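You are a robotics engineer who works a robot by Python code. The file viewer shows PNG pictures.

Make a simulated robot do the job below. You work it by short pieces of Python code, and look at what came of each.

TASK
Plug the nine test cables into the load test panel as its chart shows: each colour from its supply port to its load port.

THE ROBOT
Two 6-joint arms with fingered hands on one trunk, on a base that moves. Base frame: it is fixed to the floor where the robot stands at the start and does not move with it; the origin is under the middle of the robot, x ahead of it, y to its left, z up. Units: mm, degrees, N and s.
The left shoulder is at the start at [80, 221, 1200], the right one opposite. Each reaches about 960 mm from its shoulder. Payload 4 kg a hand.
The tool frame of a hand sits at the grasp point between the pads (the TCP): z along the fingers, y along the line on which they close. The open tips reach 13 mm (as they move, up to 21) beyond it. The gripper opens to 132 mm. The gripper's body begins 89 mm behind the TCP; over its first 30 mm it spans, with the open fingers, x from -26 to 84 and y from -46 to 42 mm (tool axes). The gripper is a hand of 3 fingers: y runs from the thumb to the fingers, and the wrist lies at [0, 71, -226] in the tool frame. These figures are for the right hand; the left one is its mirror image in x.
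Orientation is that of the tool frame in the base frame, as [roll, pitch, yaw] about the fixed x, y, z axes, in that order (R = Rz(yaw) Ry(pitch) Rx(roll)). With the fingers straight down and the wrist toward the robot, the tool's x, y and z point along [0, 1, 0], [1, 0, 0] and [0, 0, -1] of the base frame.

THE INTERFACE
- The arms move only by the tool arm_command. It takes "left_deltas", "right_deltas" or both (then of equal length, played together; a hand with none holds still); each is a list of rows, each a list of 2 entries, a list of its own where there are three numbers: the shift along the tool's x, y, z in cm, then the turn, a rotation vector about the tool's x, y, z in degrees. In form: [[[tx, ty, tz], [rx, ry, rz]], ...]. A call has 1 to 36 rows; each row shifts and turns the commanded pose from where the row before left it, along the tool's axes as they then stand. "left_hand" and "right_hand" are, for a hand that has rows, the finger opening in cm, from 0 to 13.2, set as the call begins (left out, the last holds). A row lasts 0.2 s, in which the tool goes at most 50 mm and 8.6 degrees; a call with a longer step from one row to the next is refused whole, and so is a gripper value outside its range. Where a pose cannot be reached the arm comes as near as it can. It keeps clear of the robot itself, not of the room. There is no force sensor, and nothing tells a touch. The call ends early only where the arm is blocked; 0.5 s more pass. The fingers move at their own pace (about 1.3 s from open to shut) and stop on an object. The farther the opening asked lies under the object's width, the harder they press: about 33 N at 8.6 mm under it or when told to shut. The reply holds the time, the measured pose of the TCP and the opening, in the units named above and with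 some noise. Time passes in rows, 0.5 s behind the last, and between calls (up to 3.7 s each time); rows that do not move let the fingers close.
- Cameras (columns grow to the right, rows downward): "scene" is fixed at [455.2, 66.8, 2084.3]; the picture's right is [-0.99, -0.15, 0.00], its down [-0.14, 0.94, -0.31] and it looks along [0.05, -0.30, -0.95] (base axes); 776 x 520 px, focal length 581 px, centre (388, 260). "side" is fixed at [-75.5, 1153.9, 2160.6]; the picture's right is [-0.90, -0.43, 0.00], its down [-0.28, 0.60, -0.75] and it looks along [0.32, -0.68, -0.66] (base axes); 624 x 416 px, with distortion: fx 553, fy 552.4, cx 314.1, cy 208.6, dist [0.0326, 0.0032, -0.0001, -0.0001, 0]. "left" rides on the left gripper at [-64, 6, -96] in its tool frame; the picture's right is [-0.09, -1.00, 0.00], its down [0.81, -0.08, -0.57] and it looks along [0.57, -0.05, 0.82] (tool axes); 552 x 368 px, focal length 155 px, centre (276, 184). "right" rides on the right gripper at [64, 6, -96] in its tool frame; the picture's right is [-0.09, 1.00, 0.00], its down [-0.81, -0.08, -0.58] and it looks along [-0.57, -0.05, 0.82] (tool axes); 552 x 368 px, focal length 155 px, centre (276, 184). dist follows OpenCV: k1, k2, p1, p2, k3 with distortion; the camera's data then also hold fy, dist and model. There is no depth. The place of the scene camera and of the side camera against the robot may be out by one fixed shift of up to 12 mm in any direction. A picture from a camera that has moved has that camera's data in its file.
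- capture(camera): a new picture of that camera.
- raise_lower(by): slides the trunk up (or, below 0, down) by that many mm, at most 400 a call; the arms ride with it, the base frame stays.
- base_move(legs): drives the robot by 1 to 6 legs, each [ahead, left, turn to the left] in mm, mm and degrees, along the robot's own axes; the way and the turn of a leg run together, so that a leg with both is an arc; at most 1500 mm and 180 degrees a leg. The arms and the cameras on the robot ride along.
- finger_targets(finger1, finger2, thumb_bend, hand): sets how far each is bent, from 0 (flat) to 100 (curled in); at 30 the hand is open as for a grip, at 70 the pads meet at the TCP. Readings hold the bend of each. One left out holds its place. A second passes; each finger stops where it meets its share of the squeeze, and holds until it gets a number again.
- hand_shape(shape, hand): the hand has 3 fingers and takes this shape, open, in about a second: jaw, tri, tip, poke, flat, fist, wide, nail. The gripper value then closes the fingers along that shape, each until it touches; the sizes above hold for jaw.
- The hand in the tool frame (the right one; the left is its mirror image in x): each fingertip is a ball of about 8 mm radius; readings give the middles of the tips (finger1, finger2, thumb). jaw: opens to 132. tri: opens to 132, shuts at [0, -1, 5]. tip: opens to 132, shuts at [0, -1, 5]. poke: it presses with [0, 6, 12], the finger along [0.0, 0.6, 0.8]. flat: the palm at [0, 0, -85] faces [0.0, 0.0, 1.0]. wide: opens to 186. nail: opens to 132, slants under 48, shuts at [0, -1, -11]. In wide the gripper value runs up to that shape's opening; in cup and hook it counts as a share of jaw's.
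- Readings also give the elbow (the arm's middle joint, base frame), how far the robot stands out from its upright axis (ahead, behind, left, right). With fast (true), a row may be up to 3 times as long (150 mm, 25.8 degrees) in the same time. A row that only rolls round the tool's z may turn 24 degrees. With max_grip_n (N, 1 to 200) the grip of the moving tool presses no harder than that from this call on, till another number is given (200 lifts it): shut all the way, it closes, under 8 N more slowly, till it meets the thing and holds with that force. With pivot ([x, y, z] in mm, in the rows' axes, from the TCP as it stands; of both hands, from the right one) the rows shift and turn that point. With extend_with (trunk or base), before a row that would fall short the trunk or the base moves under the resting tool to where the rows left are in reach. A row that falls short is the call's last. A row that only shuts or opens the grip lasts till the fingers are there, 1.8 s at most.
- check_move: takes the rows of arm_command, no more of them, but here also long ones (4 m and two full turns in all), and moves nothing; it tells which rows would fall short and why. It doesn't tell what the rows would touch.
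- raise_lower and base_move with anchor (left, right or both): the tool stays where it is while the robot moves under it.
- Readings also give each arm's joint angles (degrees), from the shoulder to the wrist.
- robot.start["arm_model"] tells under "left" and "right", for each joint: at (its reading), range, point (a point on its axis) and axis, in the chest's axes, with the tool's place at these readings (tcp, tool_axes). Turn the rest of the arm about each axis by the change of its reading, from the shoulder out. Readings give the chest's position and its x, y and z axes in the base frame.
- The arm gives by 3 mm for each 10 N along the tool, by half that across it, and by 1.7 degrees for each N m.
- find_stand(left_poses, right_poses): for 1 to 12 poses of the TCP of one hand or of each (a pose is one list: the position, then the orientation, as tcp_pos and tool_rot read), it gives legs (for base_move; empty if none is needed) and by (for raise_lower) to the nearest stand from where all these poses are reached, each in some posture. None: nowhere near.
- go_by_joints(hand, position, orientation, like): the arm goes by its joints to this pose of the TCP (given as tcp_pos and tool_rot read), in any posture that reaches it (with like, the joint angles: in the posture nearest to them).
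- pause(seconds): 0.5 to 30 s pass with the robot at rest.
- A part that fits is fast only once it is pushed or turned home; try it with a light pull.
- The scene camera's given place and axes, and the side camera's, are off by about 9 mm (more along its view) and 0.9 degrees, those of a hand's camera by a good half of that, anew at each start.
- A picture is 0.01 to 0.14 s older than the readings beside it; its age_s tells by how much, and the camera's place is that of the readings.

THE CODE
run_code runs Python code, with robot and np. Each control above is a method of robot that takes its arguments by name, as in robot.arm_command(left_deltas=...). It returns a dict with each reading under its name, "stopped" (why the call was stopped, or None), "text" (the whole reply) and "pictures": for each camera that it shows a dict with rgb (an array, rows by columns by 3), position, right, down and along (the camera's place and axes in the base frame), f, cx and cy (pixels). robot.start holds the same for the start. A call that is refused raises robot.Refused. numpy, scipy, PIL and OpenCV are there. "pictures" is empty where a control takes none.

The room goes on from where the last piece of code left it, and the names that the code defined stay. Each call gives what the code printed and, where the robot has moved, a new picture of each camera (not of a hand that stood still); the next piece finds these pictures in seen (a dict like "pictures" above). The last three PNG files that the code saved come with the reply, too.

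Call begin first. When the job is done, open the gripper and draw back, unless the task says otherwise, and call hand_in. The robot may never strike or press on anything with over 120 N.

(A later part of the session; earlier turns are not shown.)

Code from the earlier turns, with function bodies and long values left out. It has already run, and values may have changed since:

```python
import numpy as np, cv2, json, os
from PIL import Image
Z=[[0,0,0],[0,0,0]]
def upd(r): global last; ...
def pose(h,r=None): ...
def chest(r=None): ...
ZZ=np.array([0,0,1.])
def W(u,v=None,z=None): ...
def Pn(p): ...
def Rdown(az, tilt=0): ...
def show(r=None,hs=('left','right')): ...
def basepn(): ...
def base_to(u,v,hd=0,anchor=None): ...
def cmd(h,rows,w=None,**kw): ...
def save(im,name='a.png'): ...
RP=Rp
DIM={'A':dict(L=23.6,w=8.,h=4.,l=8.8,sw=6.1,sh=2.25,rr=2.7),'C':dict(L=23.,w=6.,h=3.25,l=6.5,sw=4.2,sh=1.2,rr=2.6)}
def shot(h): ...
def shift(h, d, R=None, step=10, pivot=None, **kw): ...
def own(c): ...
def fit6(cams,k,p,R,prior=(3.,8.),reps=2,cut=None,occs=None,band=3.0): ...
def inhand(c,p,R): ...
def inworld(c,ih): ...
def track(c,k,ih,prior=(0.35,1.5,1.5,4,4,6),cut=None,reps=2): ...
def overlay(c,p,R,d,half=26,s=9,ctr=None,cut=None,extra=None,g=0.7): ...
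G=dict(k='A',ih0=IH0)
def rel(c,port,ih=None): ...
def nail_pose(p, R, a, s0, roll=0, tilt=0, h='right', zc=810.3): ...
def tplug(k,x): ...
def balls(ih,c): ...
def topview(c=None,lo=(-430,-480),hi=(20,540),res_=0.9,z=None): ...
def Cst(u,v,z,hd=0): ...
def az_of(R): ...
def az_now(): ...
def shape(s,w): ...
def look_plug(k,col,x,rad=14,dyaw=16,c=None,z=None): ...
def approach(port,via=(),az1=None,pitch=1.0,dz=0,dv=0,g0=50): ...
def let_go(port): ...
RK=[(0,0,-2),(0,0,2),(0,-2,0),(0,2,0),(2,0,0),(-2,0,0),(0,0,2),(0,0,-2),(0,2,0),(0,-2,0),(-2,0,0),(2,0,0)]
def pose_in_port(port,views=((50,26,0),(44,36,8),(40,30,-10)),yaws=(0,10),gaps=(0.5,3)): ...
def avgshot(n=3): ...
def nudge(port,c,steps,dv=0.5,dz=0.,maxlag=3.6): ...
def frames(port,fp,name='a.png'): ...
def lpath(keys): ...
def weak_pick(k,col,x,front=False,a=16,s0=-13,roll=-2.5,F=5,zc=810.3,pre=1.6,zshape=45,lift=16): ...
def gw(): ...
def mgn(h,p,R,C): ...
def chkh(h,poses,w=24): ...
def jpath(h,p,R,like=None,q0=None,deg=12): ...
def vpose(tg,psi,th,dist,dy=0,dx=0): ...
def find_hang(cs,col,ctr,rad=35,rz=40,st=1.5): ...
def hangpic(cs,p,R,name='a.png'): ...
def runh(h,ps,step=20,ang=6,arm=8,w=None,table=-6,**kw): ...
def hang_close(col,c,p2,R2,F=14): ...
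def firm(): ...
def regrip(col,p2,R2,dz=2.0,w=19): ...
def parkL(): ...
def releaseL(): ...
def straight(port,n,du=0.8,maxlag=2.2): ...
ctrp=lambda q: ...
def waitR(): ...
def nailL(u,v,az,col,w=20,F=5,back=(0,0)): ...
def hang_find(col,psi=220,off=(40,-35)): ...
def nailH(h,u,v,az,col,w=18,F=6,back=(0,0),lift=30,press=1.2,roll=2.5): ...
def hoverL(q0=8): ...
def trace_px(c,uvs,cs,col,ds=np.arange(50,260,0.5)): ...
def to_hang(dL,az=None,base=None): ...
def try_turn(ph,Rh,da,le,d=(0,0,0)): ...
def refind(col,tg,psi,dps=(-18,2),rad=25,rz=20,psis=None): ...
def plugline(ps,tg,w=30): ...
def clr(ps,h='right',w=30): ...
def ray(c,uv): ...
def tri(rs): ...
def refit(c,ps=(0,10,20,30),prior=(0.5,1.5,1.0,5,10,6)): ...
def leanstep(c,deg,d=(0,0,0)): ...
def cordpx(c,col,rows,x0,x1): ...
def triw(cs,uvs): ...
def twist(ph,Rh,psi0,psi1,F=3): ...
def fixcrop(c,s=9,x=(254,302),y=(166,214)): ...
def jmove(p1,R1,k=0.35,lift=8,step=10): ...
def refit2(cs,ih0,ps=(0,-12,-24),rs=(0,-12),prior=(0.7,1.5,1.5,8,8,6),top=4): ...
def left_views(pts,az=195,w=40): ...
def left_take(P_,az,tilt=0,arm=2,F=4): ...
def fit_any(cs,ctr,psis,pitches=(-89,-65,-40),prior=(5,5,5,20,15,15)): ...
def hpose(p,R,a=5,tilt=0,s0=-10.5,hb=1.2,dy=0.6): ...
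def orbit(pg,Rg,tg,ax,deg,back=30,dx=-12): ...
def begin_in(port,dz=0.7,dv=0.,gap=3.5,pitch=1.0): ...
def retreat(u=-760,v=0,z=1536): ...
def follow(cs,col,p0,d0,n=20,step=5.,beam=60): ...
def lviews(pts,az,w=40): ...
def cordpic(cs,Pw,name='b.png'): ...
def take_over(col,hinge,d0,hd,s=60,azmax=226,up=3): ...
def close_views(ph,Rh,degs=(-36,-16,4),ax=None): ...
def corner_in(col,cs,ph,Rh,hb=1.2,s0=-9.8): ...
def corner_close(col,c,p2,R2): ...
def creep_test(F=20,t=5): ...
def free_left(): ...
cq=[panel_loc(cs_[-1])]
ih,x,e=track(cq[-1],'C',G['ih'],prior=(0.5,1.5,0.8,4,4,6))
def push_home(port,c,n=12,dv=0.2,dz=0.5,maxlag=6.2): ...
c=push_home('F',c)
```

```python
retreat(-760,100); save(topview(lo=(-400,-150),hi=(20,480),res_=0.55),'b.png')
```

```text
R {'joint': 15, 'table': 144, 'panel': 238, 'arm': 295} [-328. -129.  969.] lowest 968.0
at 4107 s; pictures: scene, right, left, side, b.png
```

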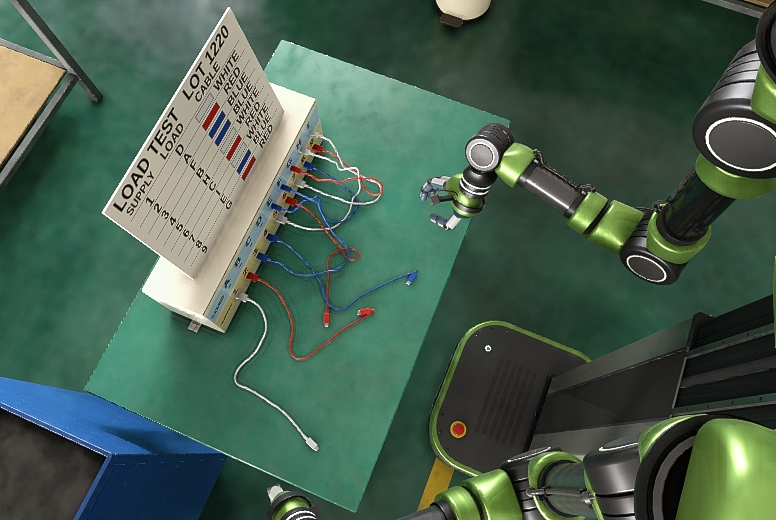

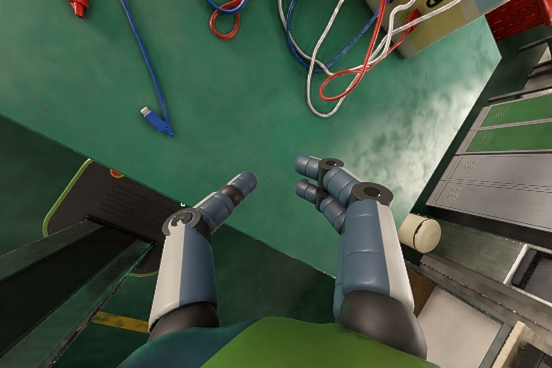

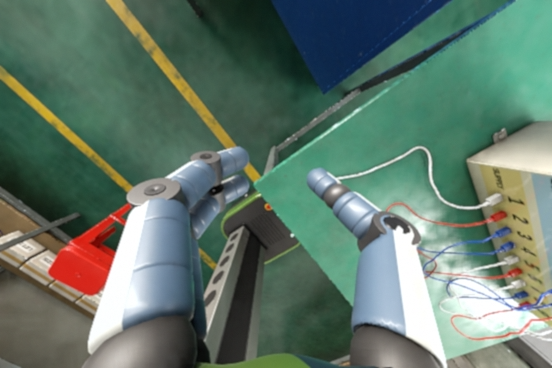

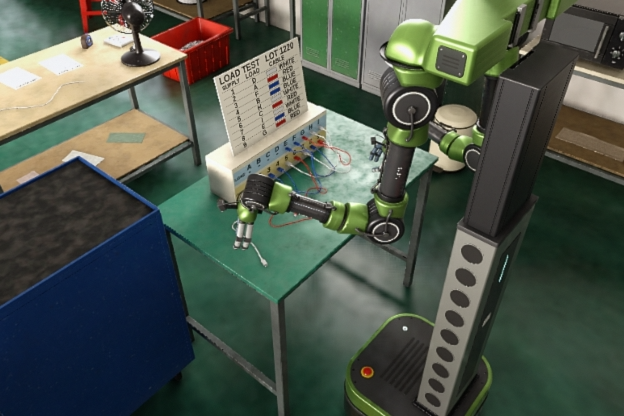

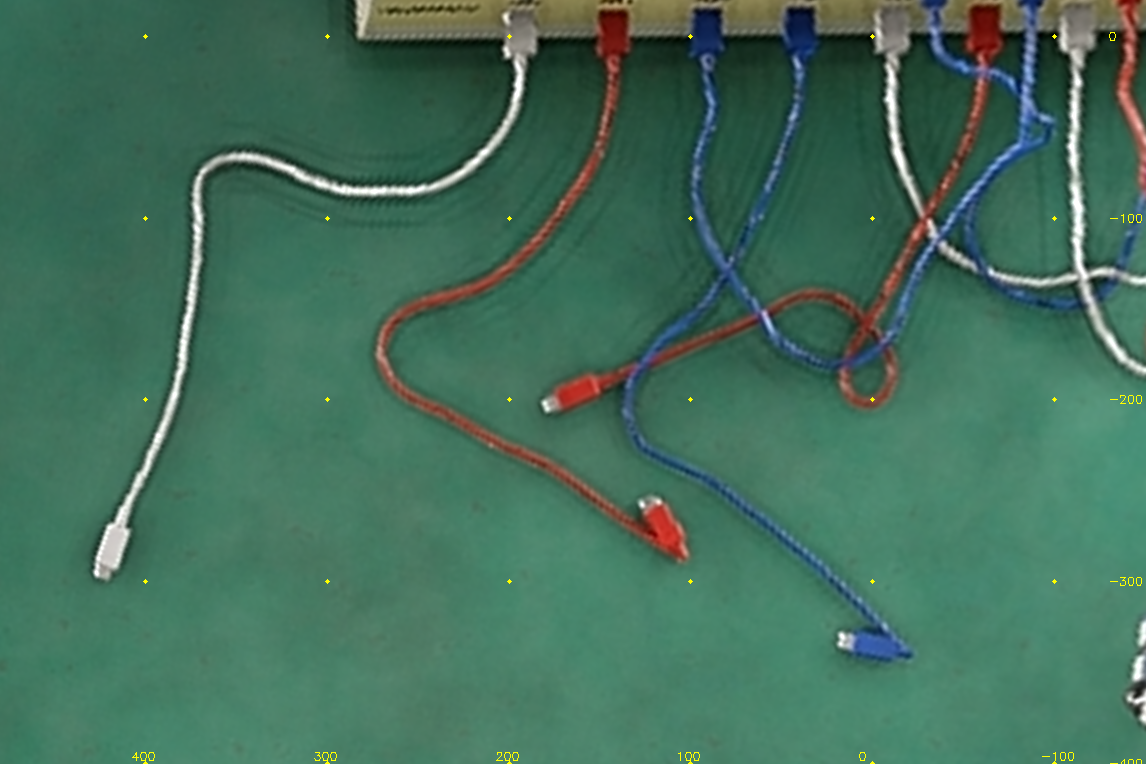

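```python
pg,Rg=nail_pose(*tplug('C',(-203,176,108)),16,-13,-2.5); print(az_of(Rg))
for u,v in ((-760,250),(-720,250),(-720,330),(-760,330),(-720,400)):
    C=Cst(u,v,1536); print(u,v,[(lambda t:(t[0],None if t[1] is None else t[1].round().astype(int).tolist()))(mgn(h,p,R,C)) for h,p,R in (('right',pg,Rg),('right',pg+ZZ*50,Rg),('right',W(-305,190,846),Rdown(20,38)),('left',W(-235,170,860),Rdown(160)))])
```

```text
-56.01445005812665
-760 250 [(34, [-12, 13, 0, 55, 28, -31, 138]), (26, [-12, 10, 0, 69, 22, -41, 146]), (54, [-10, -12, 0, 85, 57, -59, 41]), (42, [-26, 28, 0, 44, 42, -73, 83])]
-720 250 [(30, [-13, 6, 0, 65, 25, -33, 142]), (24, [-13, 3, 0, 77, 21, -42, 148]), (48, [-12, -18, 0, 89, 57, -57, 41]), (40, [-29, 20, 0, 57, 41, -75, 88])]
-720 330 [(46, [-1, 4, 0, 67, 35, -39, 126]), (39, [-1, 1, 0, 79, 29, -47, 133]), (42, [8, -18, 0, 90, 56, -73, 29]), (39, [-36, 30, 0, 41, 43, -65, 90])]
-760 330 [(48, [-1, 12, 0, 57, 36, -37, 124]), (40, [-1, 8, 0, 71, 30, -46, 132]), (43, [7, -12, 0, 85, 56, -72, 31]), (-99, None)]
-720 400 [(58, [9, 5, 0, 66, 40, -45, 114]), (50, [9, 2, 0, 78, 35, -52, 122]), (30, [24, -15, 0, 87, 52, -85, 21]), (-99, None)]
at 4107 s; pictures: none, as the robot has not moved
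```

```python
p0=Pn(pose('right')[0]); runh('right',[(W(p0[0]-20,p0[1],965),pose('right')[1])],step=25); base_to(-725,260); print(basepn(),Pn(pose('right')[0]))
shape('nail',33); ps,qt=jpath('right',W(-215,175,900),Rdown(-56),like=np.array([-13,3,0,77,21,-42,148])); print(qt.round(),chkh('right',ps),np.array([Pn(p) for p,R in ps]).round().tolist())
runh('right',ps,step=25,ang=7); c0,x,sc,e=look_plug('C','r',(-203,176,108)); print(x,sc,e,az_now()); save(overlay(c0,*tplug('C',x),DIM['C'],half=50,s=5))
```

```text
(array([-725.24,  257.85]), np.float64(-0.2907363450405107)) [-310.42   26.49  965.4 ]
[-15.   1.   0.  89.  16. -53. 155.] {'joint': 12, 'table': 85, 'panel': 163, 'arm': 314} [[-297.0, 17.0, 952.0], [-286.0, 13.0, 942.0], [-276.0, 14.0, 933.0], [-268.0, 21.0, 926.0], [-260.0, 34.0, 919.0], [-252.0, 52.0, 913.0], [-244.0, 75.0, 908.0], [-235.0, 104.0, 903.0], [-225.0, 137.0, 901.0], [-215.0, 175.0, 900.0]]
[-201.61  175.52  112.01] 1.2788556 0.5366734265688407 -55.89073634504052
at 4117 s; pictures: scene, right, left, side, a.png
```

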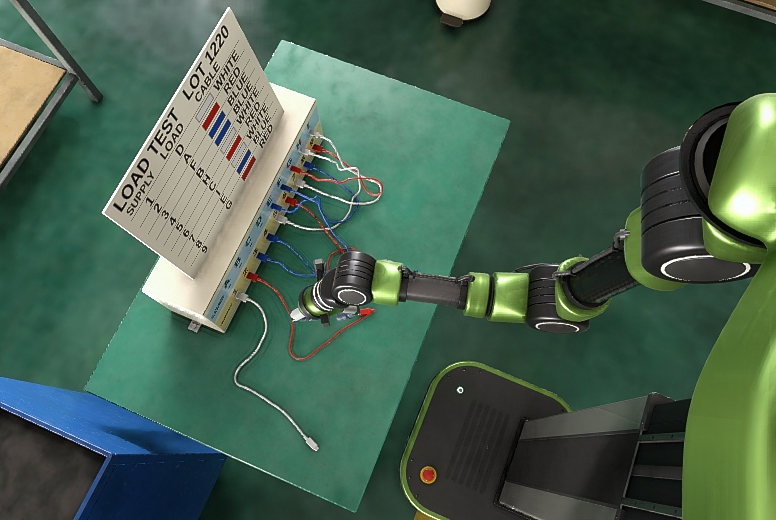

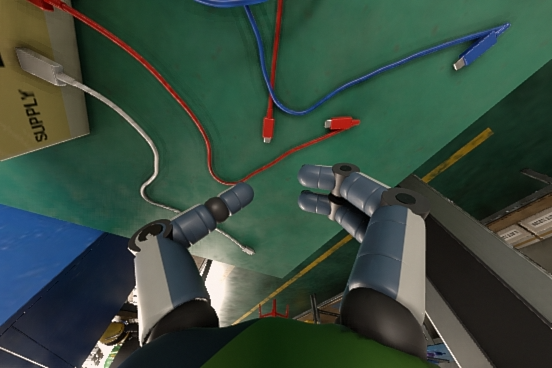

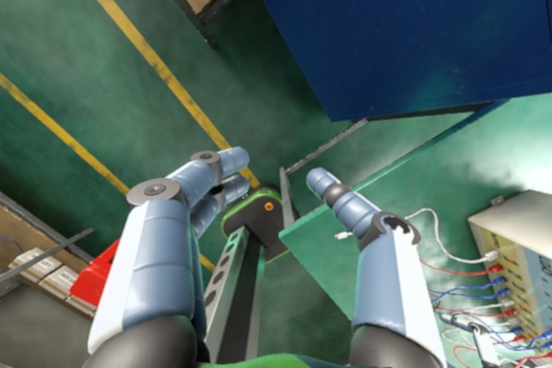

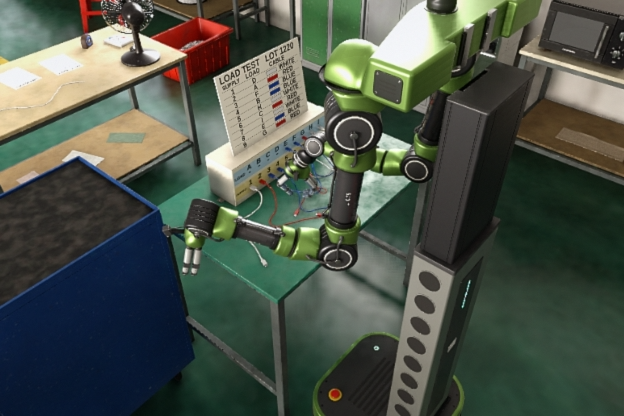

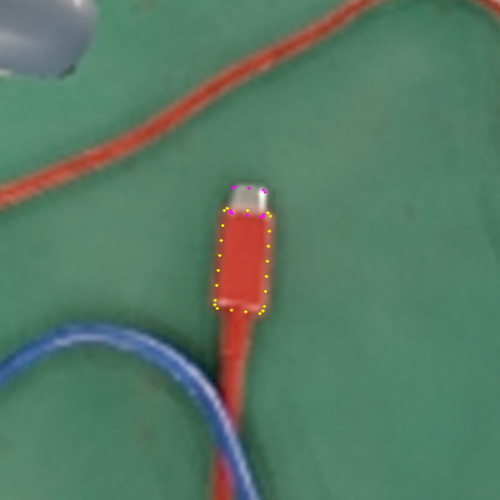

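```python
ok=weak_pick('C','r',x,a=9,s0=-10.5,lift=10); print(ok); save(np.hstack([overlay(q,*inworld(q,G['ih']),None,half=28,s=7) for q in G['pics']]))
```

```text
pick [-201.56  175.61  112.5 ] sc 1.30 z 0.7 [1.07 0.32 1.36] w 9.4 8.3 fit [ 0.32  2.46 -0.14 -2.15 -0.45  4.69] 1.11
True
at 4126 s; pictures: scene, right, side, a.png
```

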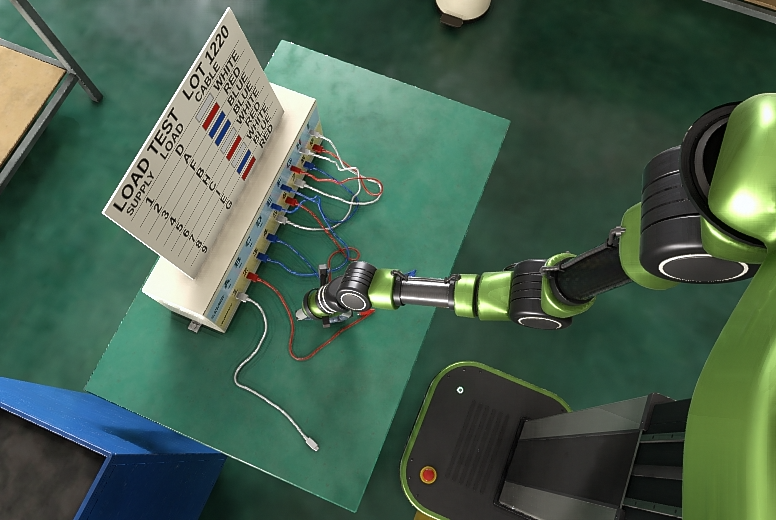

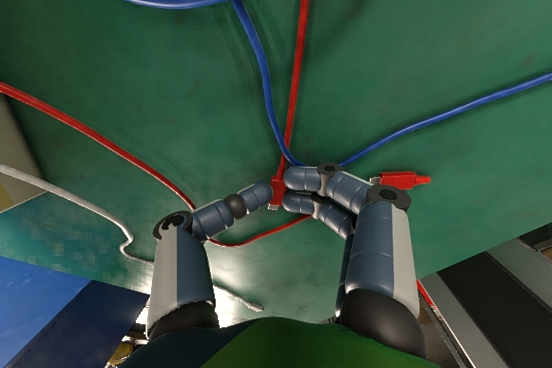

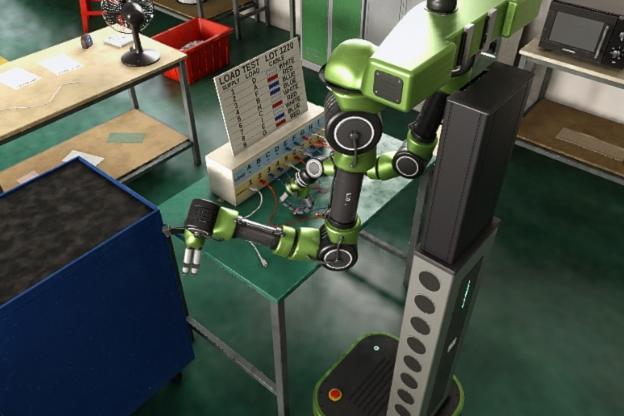

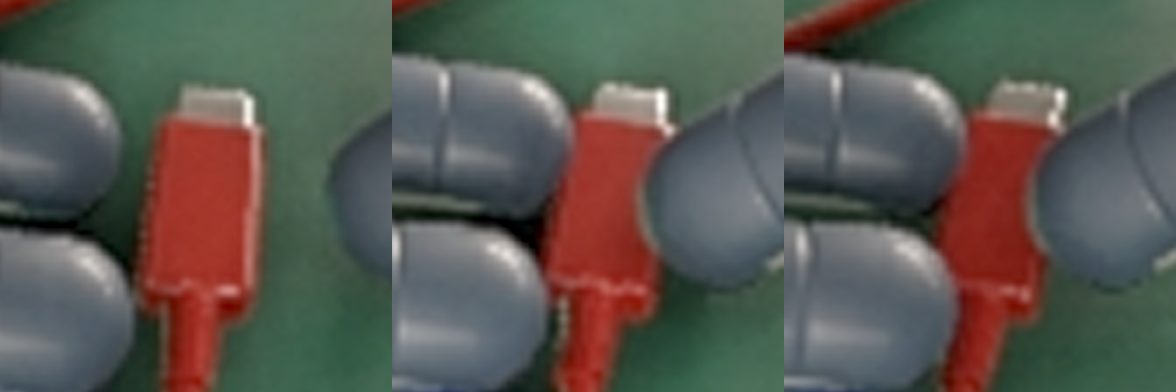

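```python
pics=[]
for k in [(-213,198,816,-50,0),(-246,210,822,-27,0),(-284,202,828,-4,0),(-305,188,832,14,0)]:
    runh('right',lpath([k]),step=6,ang=4,table=-14); q=shot('right'); pics.append(q); ih,x_,e=track(q,'C',G['ih'],prior=(0.7,1.5,1.0,4,4,8)); print(gw(),x_,round(e,2))
    if gw()<3: break
save(np.hstack([fixcrop(q,6) for q in pics])); save(topview(lo=(-400,-150),hi=(20,480),res_=0.7),'b.png')
```

```text
8.3 [ 0.23  0.3   0.11  4.48 -5.12 -0.1 ] 1.18
8.2 [ 0.07  0.24  0.13  0.44  2.34 -0.12] 1.09
8.2 [-0.17  0.08 -0.53 -0.21 -3.83 -0.87] 1.22
7.8 [-0.04  0.74 -0.6  -0.95 -2.12 -3.23] 1.28
at 4133 s; pictures: scene, right, side, a.png, b.png
```

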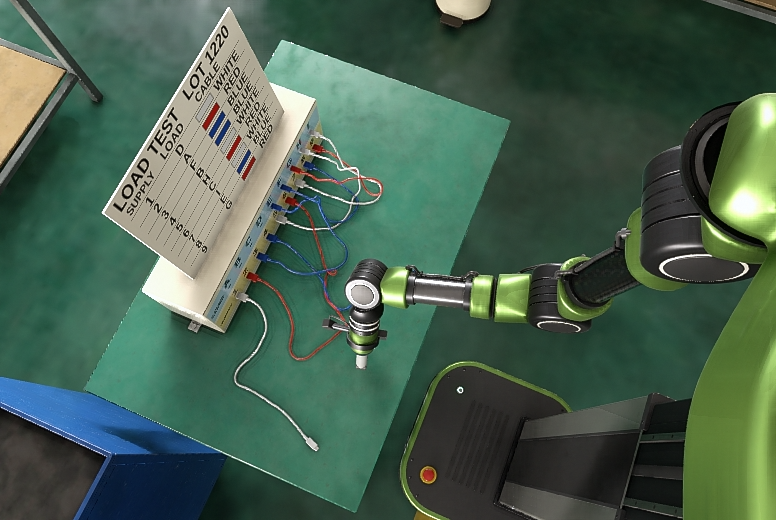

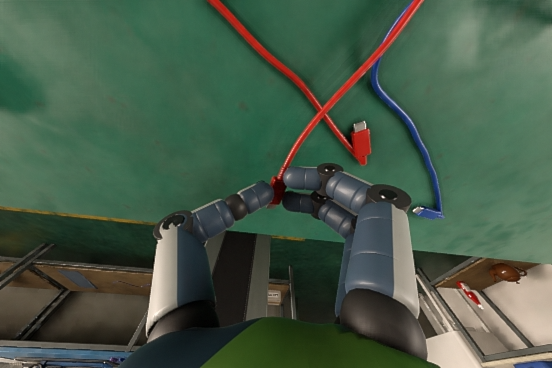

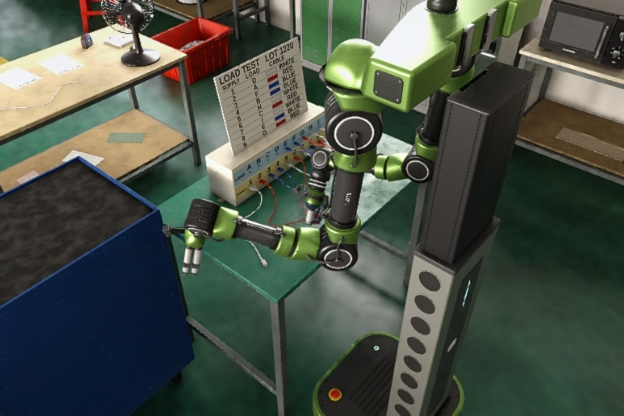

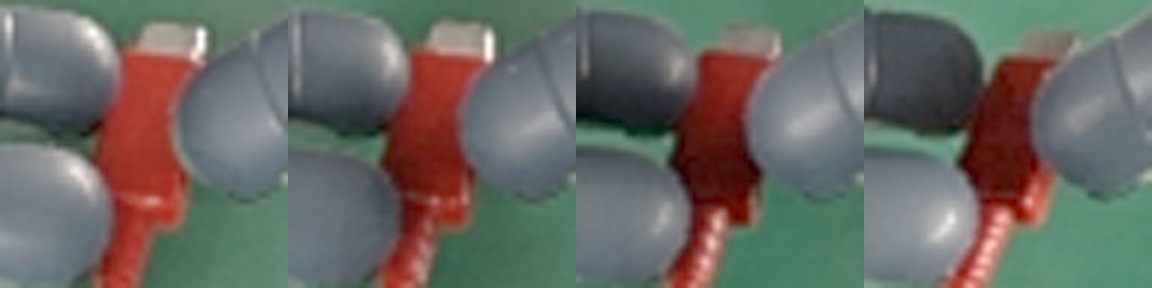

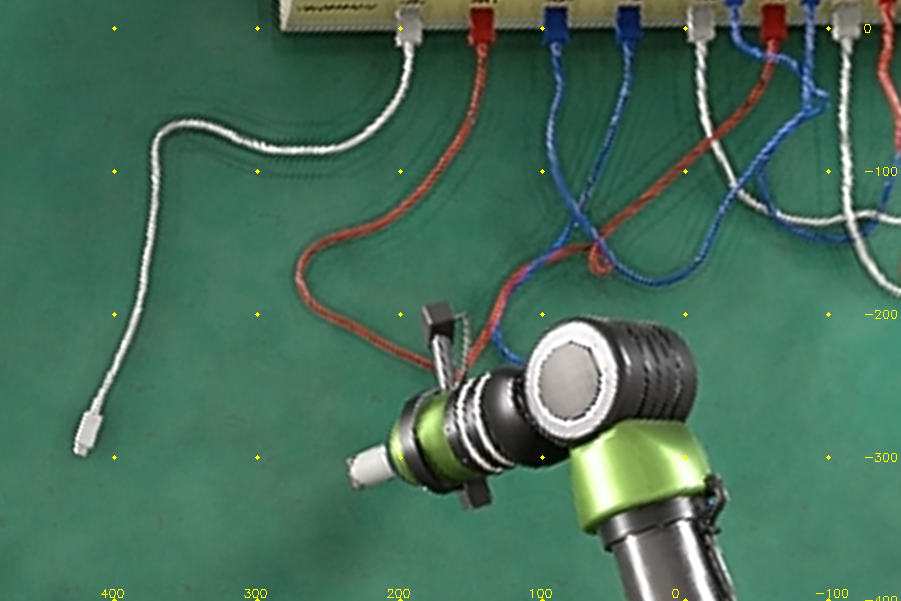

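```python
jmove(W(-290,172,846),Rdown(6,38),k=0.2,lift=3,step=6); c3=shot('right'); print(gw()); ih,x_,e=track(c3,'C',G['ih'],prior=(0.7,1.5,1.0,4,4,8)); pp,Rp=inworld(c3,ih); print(Pn(pp),Rp[:,0]@RP); assert gw()>3
take_over('r',pp+Rp@[-33,0,0],-Rp[:,0],-22)
```

```text
[-13. -18.   0.  89.  56. -45.  50.] {'joint': 33, 'table': 19, 'panel': 217, 'arm': 318} every row is in reach

7.7
[-306.68  167.36  841.18] [-0.81  0.03 -0.59]
cord [-234.2  148.2  856.1] az 150 tilt 18 score -0.46
Traceback (most recent call last):
  File "code538", line 2, in <module>
    take_over('r',pp+Rp@[-33,0,0],-Rp[:,0],-22)
    ~~~~~~~~~^^^^^^^^^^^^^^^^^^^^^^^^^^^^^^^^^^
  File "code522", line 16, in take_over
    RL=Rdown(min(az,azmax),tilt); tgt=Pw[i]-RL[:,2]*up; runh('left',[(tgt-RL[:,2]*22,RL)],step=12,w=24,arm=2); runh('left',[(tgt,RL)],step=8,arm=2); ca=shot('left'); cmd('left',[Z,Z],w=0,max_grip_n=4); cb=shot('left'); cr=shot('right')
                                                        ~~~~^^^^^^^^^^^^^^^^^^^^^^^^^^^^^^^^^^^^^^^^^^^^^^^^^
  File "code372", line 2, in runh
    o=chkh(h,ps); assert o['joint']>=1 and o['panel']>=2 and o['arm']>=arm and o['table']>=table,o
                         ^^^^^^^^^^^^^^^^^^^^^^^^^^^^^^^^^^^^^^^^^^^^^^^^^^^^^^^^^^^^^^^^^^^^^^^
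AssertionError: {'joint': -999, 'table': 62, 'panel': 117, 'arm': 31}
at 4143 s; pictures: scene, right, left, side, b.png
```

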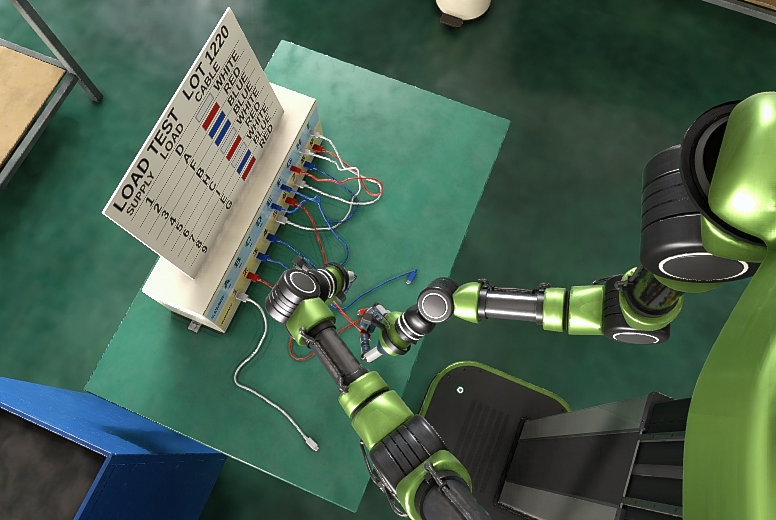

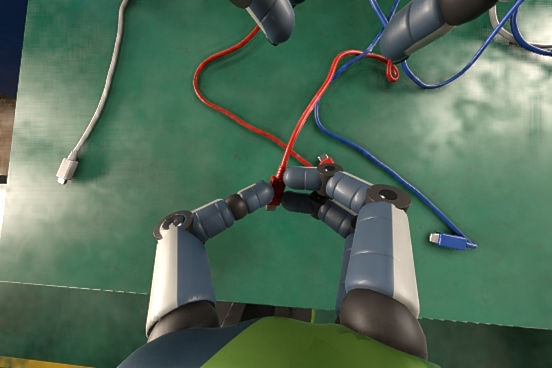

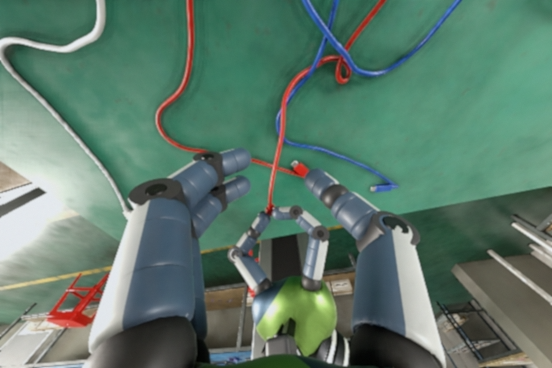

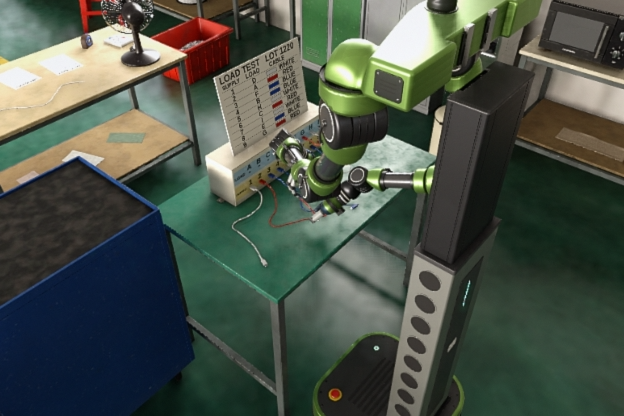

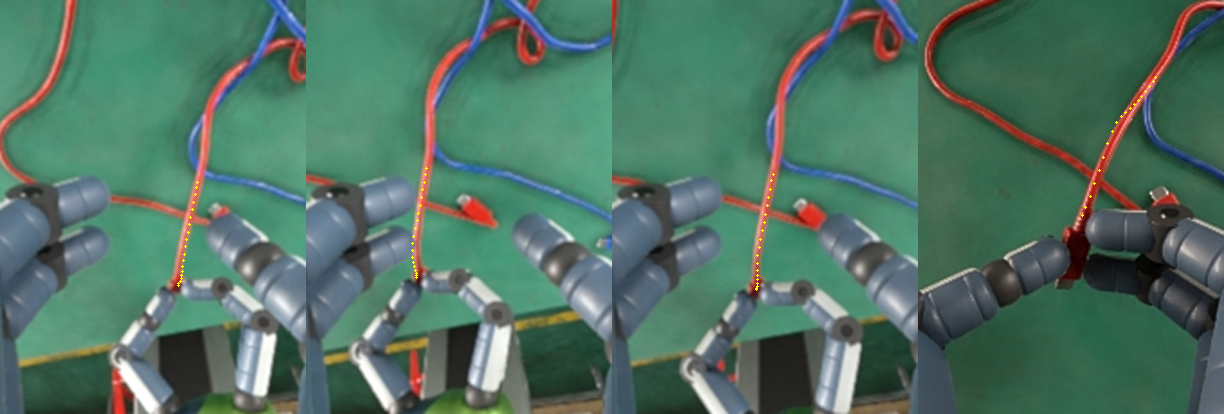

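```python
def take_at(P_,az,tilt,up=2.5):
    RL=Rdown(az,tilt); tgt=W(P_)-RL[:,2]*up; runh('left',[(tgt-RL[:,2]*22,RL)],step=12,w=24,arm=2); runh('left',[(tgt,RL)],step=8,arm=2); ca=shot('left'); cmd('left',[Z,Z],w=0,max_grip_n=4); cb=shot('left'); cr=shot('right')
    cmd('right',[Z],w=36,max_grip_n=30); pr,Rr=pose('right'); runh('right',[(pr-Rr[:,2]*35,Rr)],step=12,arm=2); cc=shot('right')
    save(np.hstack([cv2.resize(q['rgb'][70:260,190:360],None,fx=1.9,fy=1.9,interpolation=cv2.INTER_CUBIC) for q in (ca,cb,cr,cc)]))
print(gw(),mgn('left',W(-234,148,858),Rdown(154,4),chest())); take_at((-234.5,148.4,856.3),154,4)
```

```text
7.5 (38, array([-30.4 ,  30.47,   0.  ,  39.77,  41.95, -75.06,  83.17]))
at 4150 s; pictures: scene, right, left, side, a.png
```

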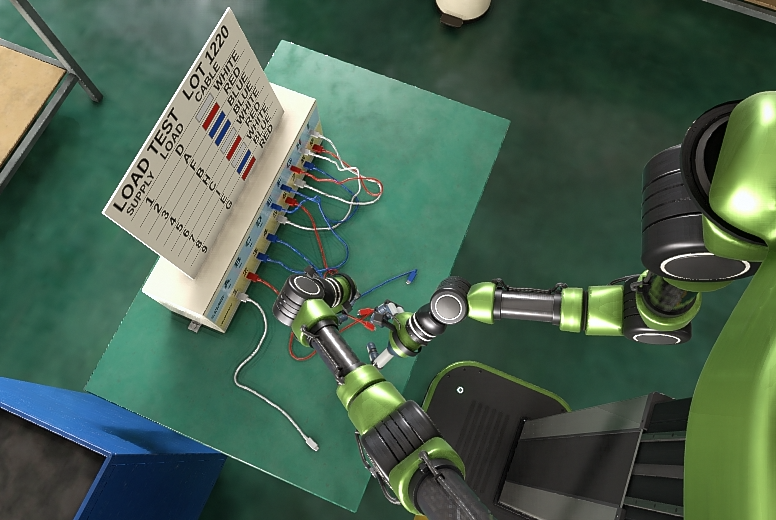

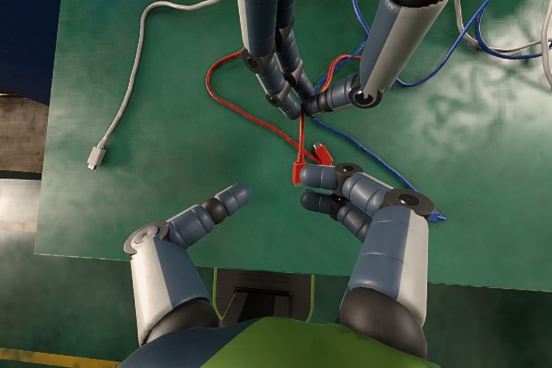

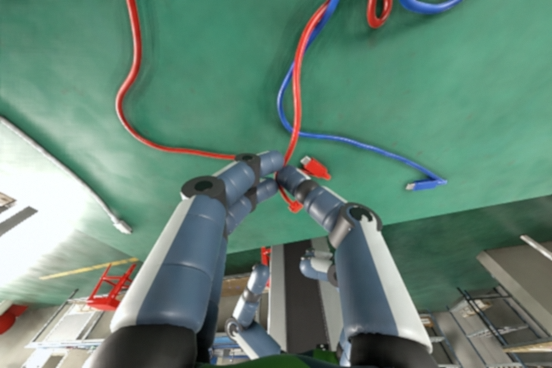

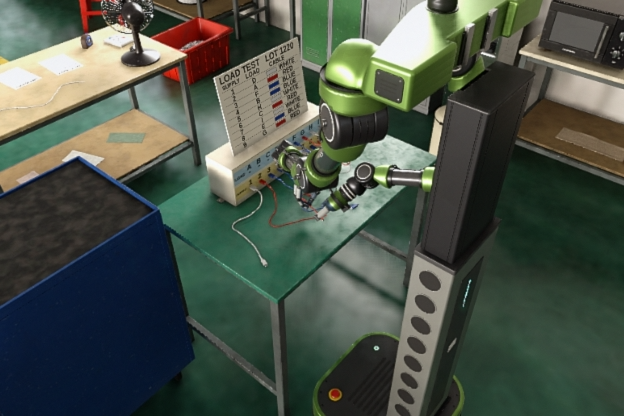

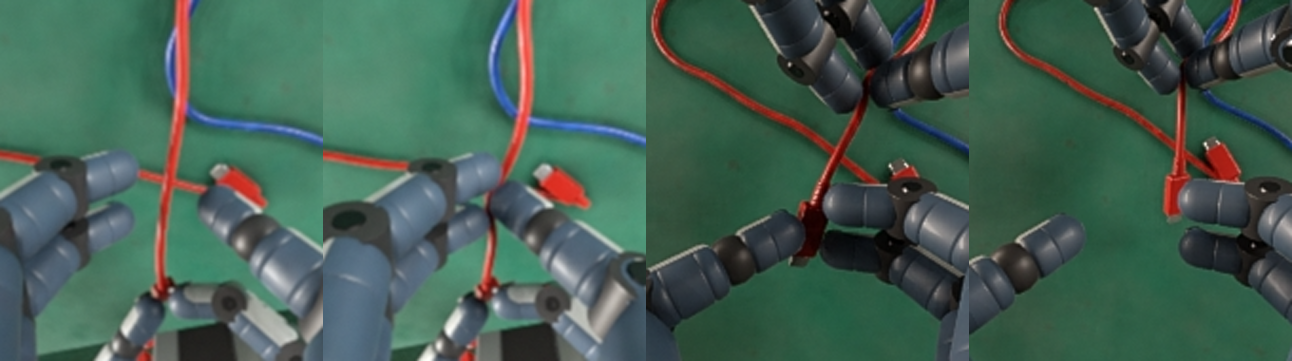

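```python
pr,Rr=pose('right'); runh('right',[(pr+RP@[-35,-25,45],Rr)],step=30); print(chkh('right',[pose('right')],w=132)); shape('jaw',30)
runh('left',[(W(-228,132,898),Rdown(182,2))],step=7,ang=4); upd(robot.pause(seconds=2)); c2=shot('right')
tg=W(-282,108,858); cs=[c2]; ex=[vpose(tg,psi,th,60,0,-15) for psi,th in ((196,52),(224,56))]; print([mgn('right',*e_,chest())[0] for e_ in ex],chkh('right',ex))
for e_ in ex: runh('right',[e_],step=20); cs.append(avgshot(2))
save(np.hstack([cv2.resize(q['rgb'][30:250,170:380],None,fx=2,fy=2,interpolation=cv2.INTER_CUBIC) for q in cs]))
ct,s_=find_hang(cs,'r',tg,rad=30,rz=28); print(Pn(ct),s_); ph,Rh=fit_any(cs,ct,(195,220),pitches=(-65,-45,-25)); hangpic(cs,ph,Rh,'b.png')
```

```text
{'joint': 36, 'table': 99, 'panel': 316, 'arm': 63}
[39, 9] {'joint': 9, 'table': 74, 'panel': 288, 'arm': 57}
SHORT by 6 ["right hand out of reach, approached as far as the arm can: row 4 (row 4: the arm would meet the robot's body; short by 5.0 mm and 2.0 degrees)"]
SHORT by 30 ["right hand out of reach, approached as far as the arm can: row 1 (row 1: the arm would meet the robot's body; short by 6.0 mm and 6.0 degrees)"]
[-280.5  103.5  858.5] 0.9233622665937565
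0.765 [-287.2  100.1  852.9] axis [-0.64 -0.36 -0.67] normal [-0.33 -0.66  0.67] 244
0.770 [-287.3  100.1  853.1] axis [-0.64 -0.36 -0.67] normal [-0.32 -0.67  0.67] 244
0.774 [-287.1  100.   852.9] axis [-0.64 -0.36 -0.68] normal [-0.35 -0.65  0.68] 241
at 4161 s; pictures: scene, right, left, side, a.png, b.png
```

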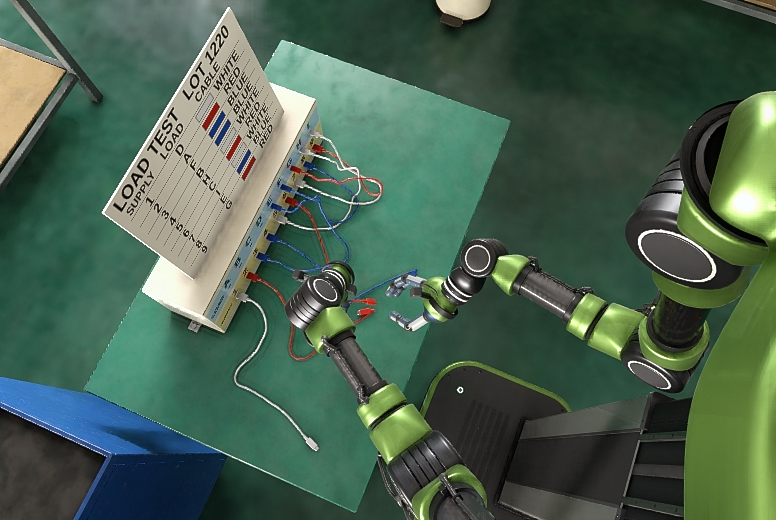

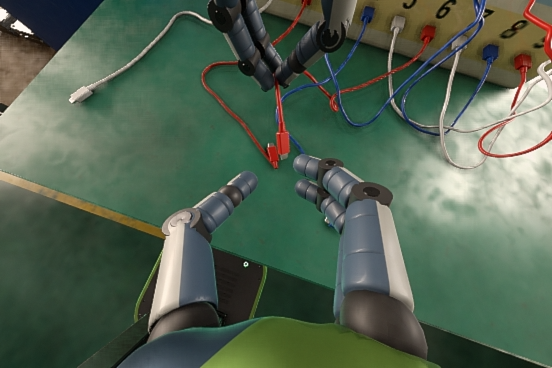

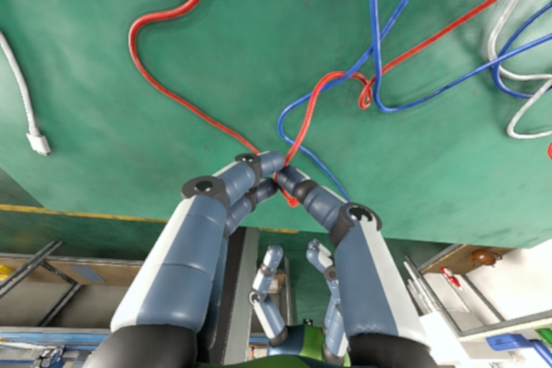

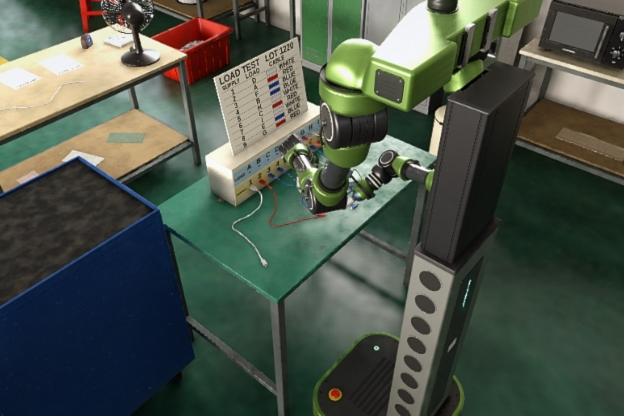

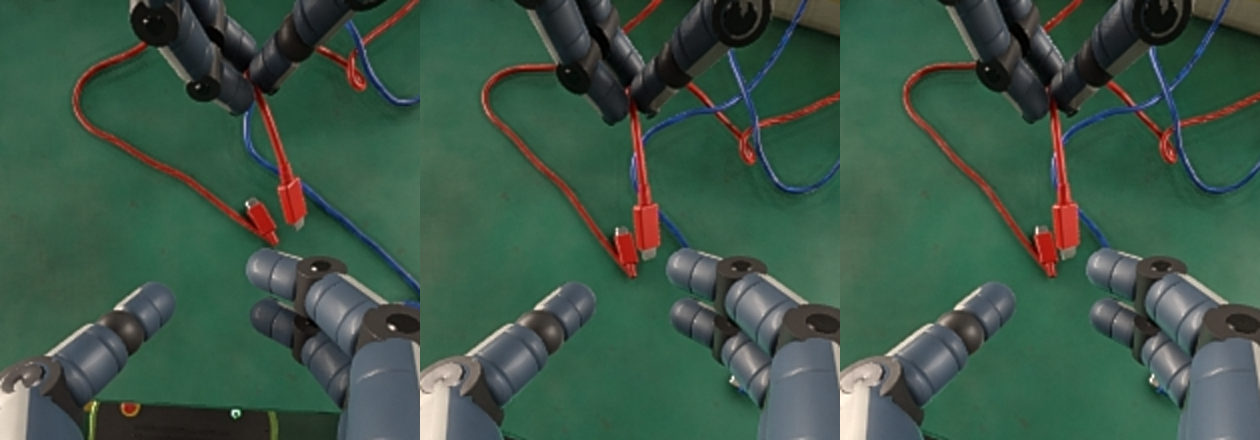

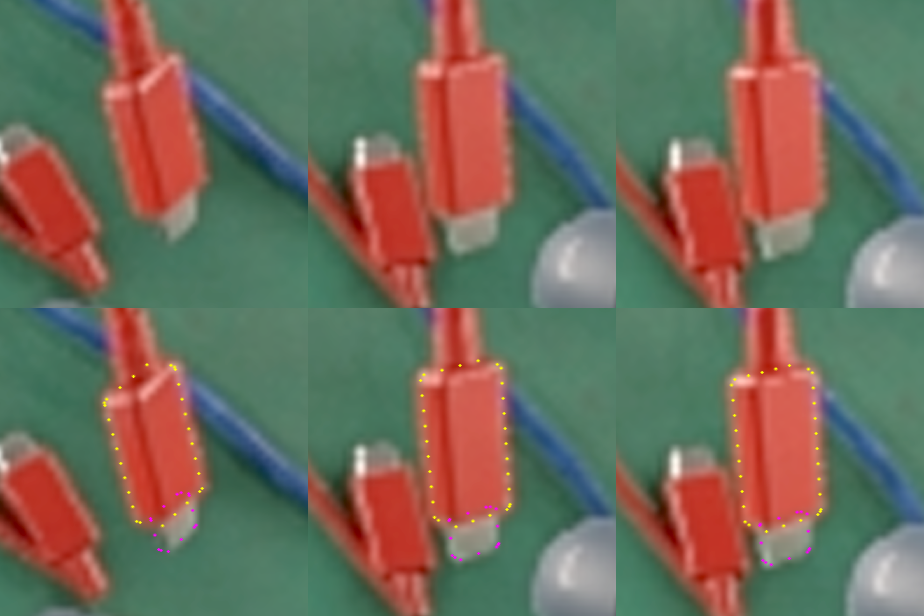

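```python
show(); pg,Rg=hpose(ph,Rh,a=3,s0=-9.8); pl,Rl=pose('left'); tg=ph-Rh@[12,0,0]
def stands(cands):
    for u,v,z in cands:
        C=Cst(u,v,z); print(u,v,z,[(lambda t:(t[0],None if t[1] is None else t[1].round().astype(int).tolist()))(mgn(h,p,R,C)) for h,p,R in (('right',pg,Rg),('right',*orbit(pg,Rg,tg,ZZ,0)),('left',pl,Rl))])
stands([(-725,160,1536),(-725,100,1536),(-725,40,1536),(-760,100,1536),(-725,100,1580)]); print(Rg[:,2]@RP,Rg[:,1]@RP)
```

```text
t 4160.5 stopped None base [136.4, 25.7, -15.1] chest [136.9, 24.4, 1537.4]
  left panel [-228.77  131.97  897.6 ] rot [-179.8, -2.2, 167.2] w 0.0 q [-32.6, 20.4, 0.0, 63.5, 37.0, -64.8, 115.2]
  right panel [-334.86   95.85  897.9 ] rot [169.3, -47.4, 15.2] w 29.3 q [15.4, -27.0, 0.0, 101.4, 56.0, -75.3, 15.1]
-725 160 1536 [(16, [5, 0, 0, 68, 65, -99, 16]), (12, [10, -3, 0, 73, 63, -103, 16]), (41, [-23, 13, 0, 74, 39, -74, 109])]
-725 100 1536 [(25, [-5, 0, 0, 68, 69, -90, 20]), (20, [-1, -3, 0, 74, 67, -95, 21]), (36, [-15, 9, 0, 78, 40, -79, 104])]
-725 40 1536 [(33, [-14, 2, 0, 66, 72, -82, 22]), (30, [-11, -2, 0, 73, 71, -85, 24]), (31, [-8, 7, 0, 81, 40, -84, 98])]
-760 100 1536 [(25, [-4, 6, 0, 61, 68, -90, 18]), (21, [-1, 2, 0, 68, 67, -94, 20]), (37, [-14, 15, 0, 71, 40, -78, 101])]
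-725 100 1580 [(28, [-5, 5, 0, 53, 69, -87, 11]), (24, [-1, 1, 0, 61, 67, -91, 12]), (42, [-15, 11, 0, 69, 41, -73, 98])]
[ 0.33  0.66 -0.67] [ 0.72 -0.63 -0.27]
at 4161 s; pictures: none, as the robot has not moved
```

```python
base_to(-725,90,anchor='both'); runh('right',[orbit(pg,Rg,tg,ZZ,-36,back=45)],step=15); raw,ph,Rh=close_views(ph,Rh,degs=(-36,-18,4)); c,p2,R2=corner_in('r',raw,ph,Rh,hb=1.6)
```

```text
{'joint': 18, 'table': 42, 'panel': 237, 'arm': 25} every row is in reach
 (26, array([ -6.32,   1.19,   0.  ,  66.81,  69.02, -88.99,  19.91]))
[-287.53  104.36  852.75] [-0.66 -0.35 -0.67] 240 [-1.2  -2.8  -2.81  2.66 -0.12 -1.17] 0.74
refit [-0.11 -0.05  0.8  -4.53  0.95 -0.22] 0.83
err [ 0.26 -0.12  0.75  0.19 -0.06 -0.13] moved [-0.3   1.03  0.1  -0.68 -1.12  0.69] 0.71 balls [-28.6   16.54   1.79  -4.77  16.35   1.83 -14.65 -20.37   2.63]
 trim [ 0.54  1.04 -0.48]
 trim [0.64 0.17 0.34]
balls [-27.5   17.29   1.09  -3.82  18.39   0.85 -13.41 -19.57   1.66]
at 4176 s; pictures: scene, right, left, side, b.png, a.png
```

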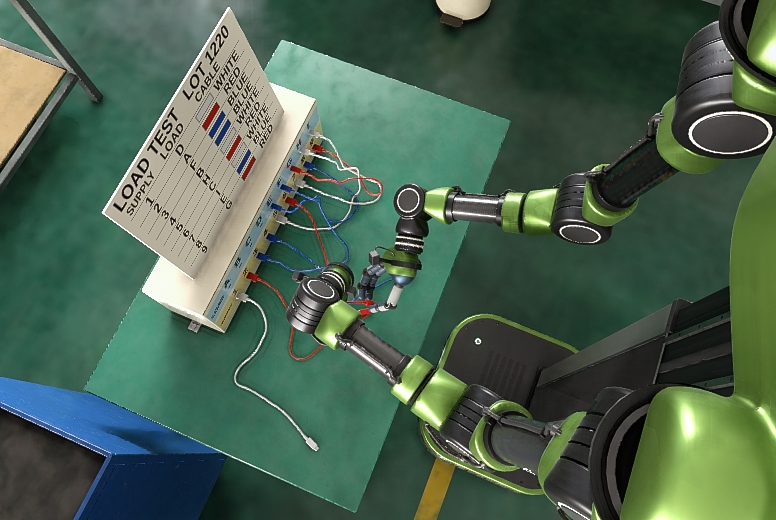

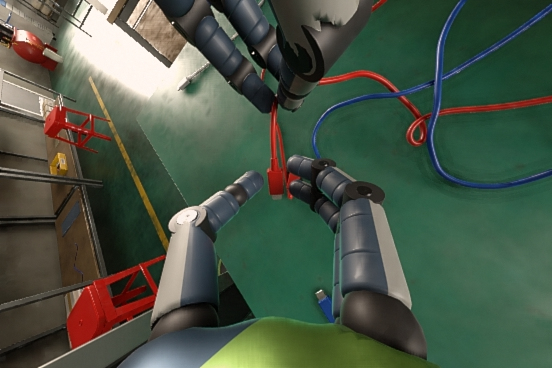

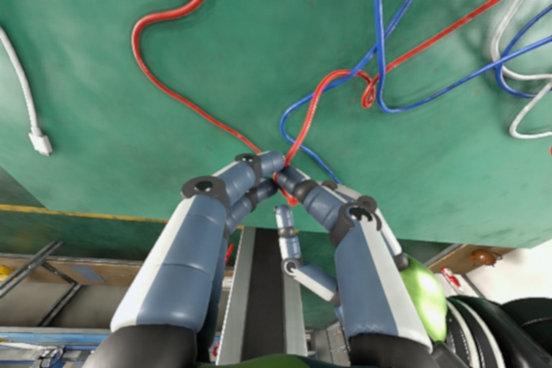

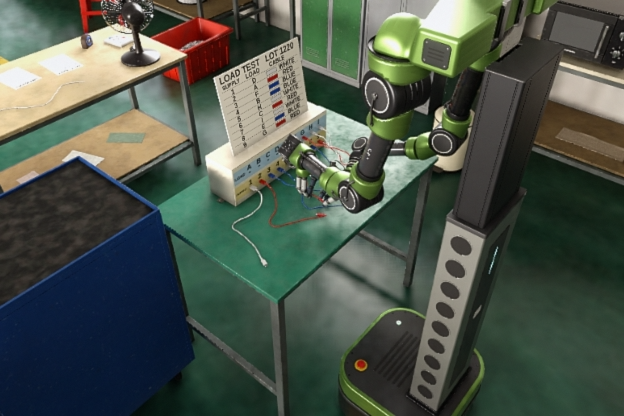

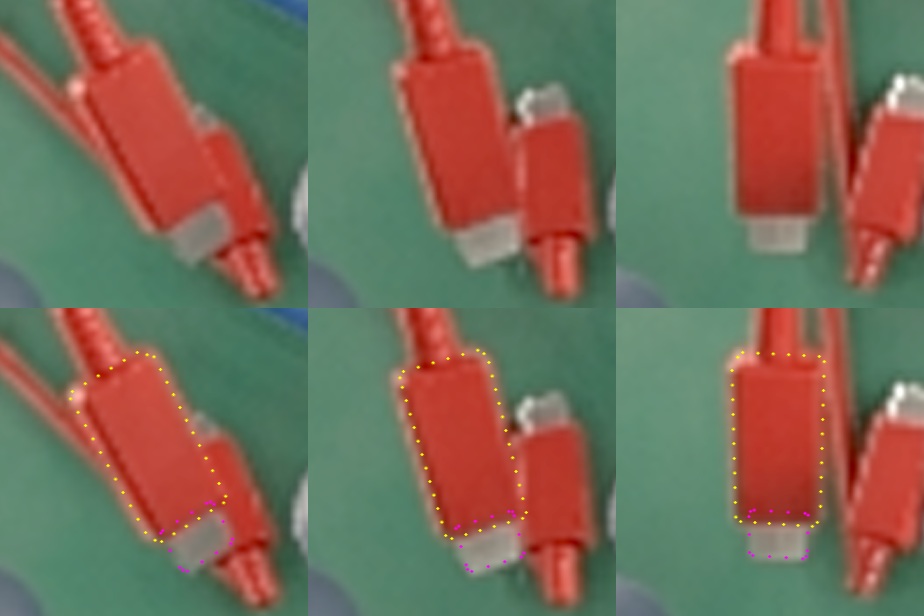

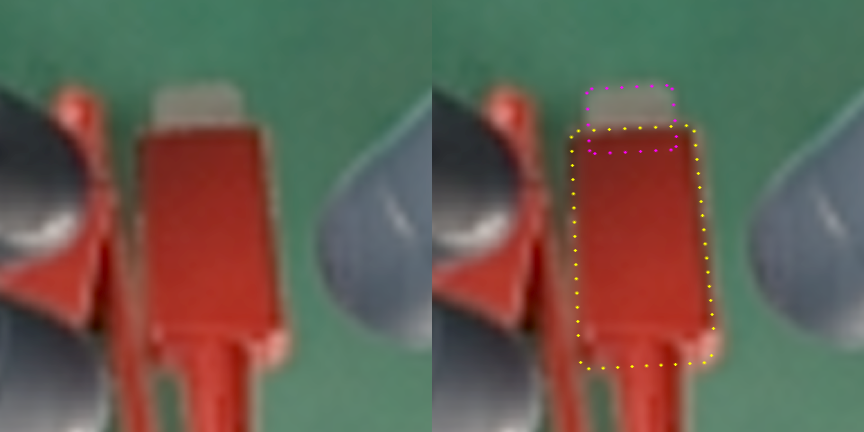

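```python
shift('right',R2@[-0.9,0,0]); c=avgshot(3); p2,R2,x,e=fit6([c],'C',p2,R2,prior=(0.5,1.5,0.5,2,2,2),occs=[own(c)],reps=1); print(balls(inhand(c,p2,R2),c).ravel()); corner_close('r',c,p2,R2); Image.open('a.png').save('b.png'); print(creep_test(t=4))
```

```text
[-27.71  17.39   0.94  -4.04  18.53   0.53 -13.56 -19.45   0.8 ]
w 9.3 8.5 fit [ 0.86  0.5   0.75 -1.21 -0.41 -2.84] 0.96 balls [-29.22   8.7    1.15  -4.57  11.34   0.39 -14.68 -13.28   0.88] tips [ 12.3  11.    4.5 -12.5  11.3   4.5  -0.1 -12.2   3. ]
7.6 8.2 [ 0.22  0.3  -0.21  0.36  0.12 -0.38] 0.97 [-29.     8.26   0.75  -5.31  10.45   0.02 -14.18 -13.83   1.13]
8.5 8.2 [ 0.27 -0.1   0.02  0.75  0.31 -1.28] 0.85
True
at 4187 s; pictures: scene, right, side, b.png, a.png
```

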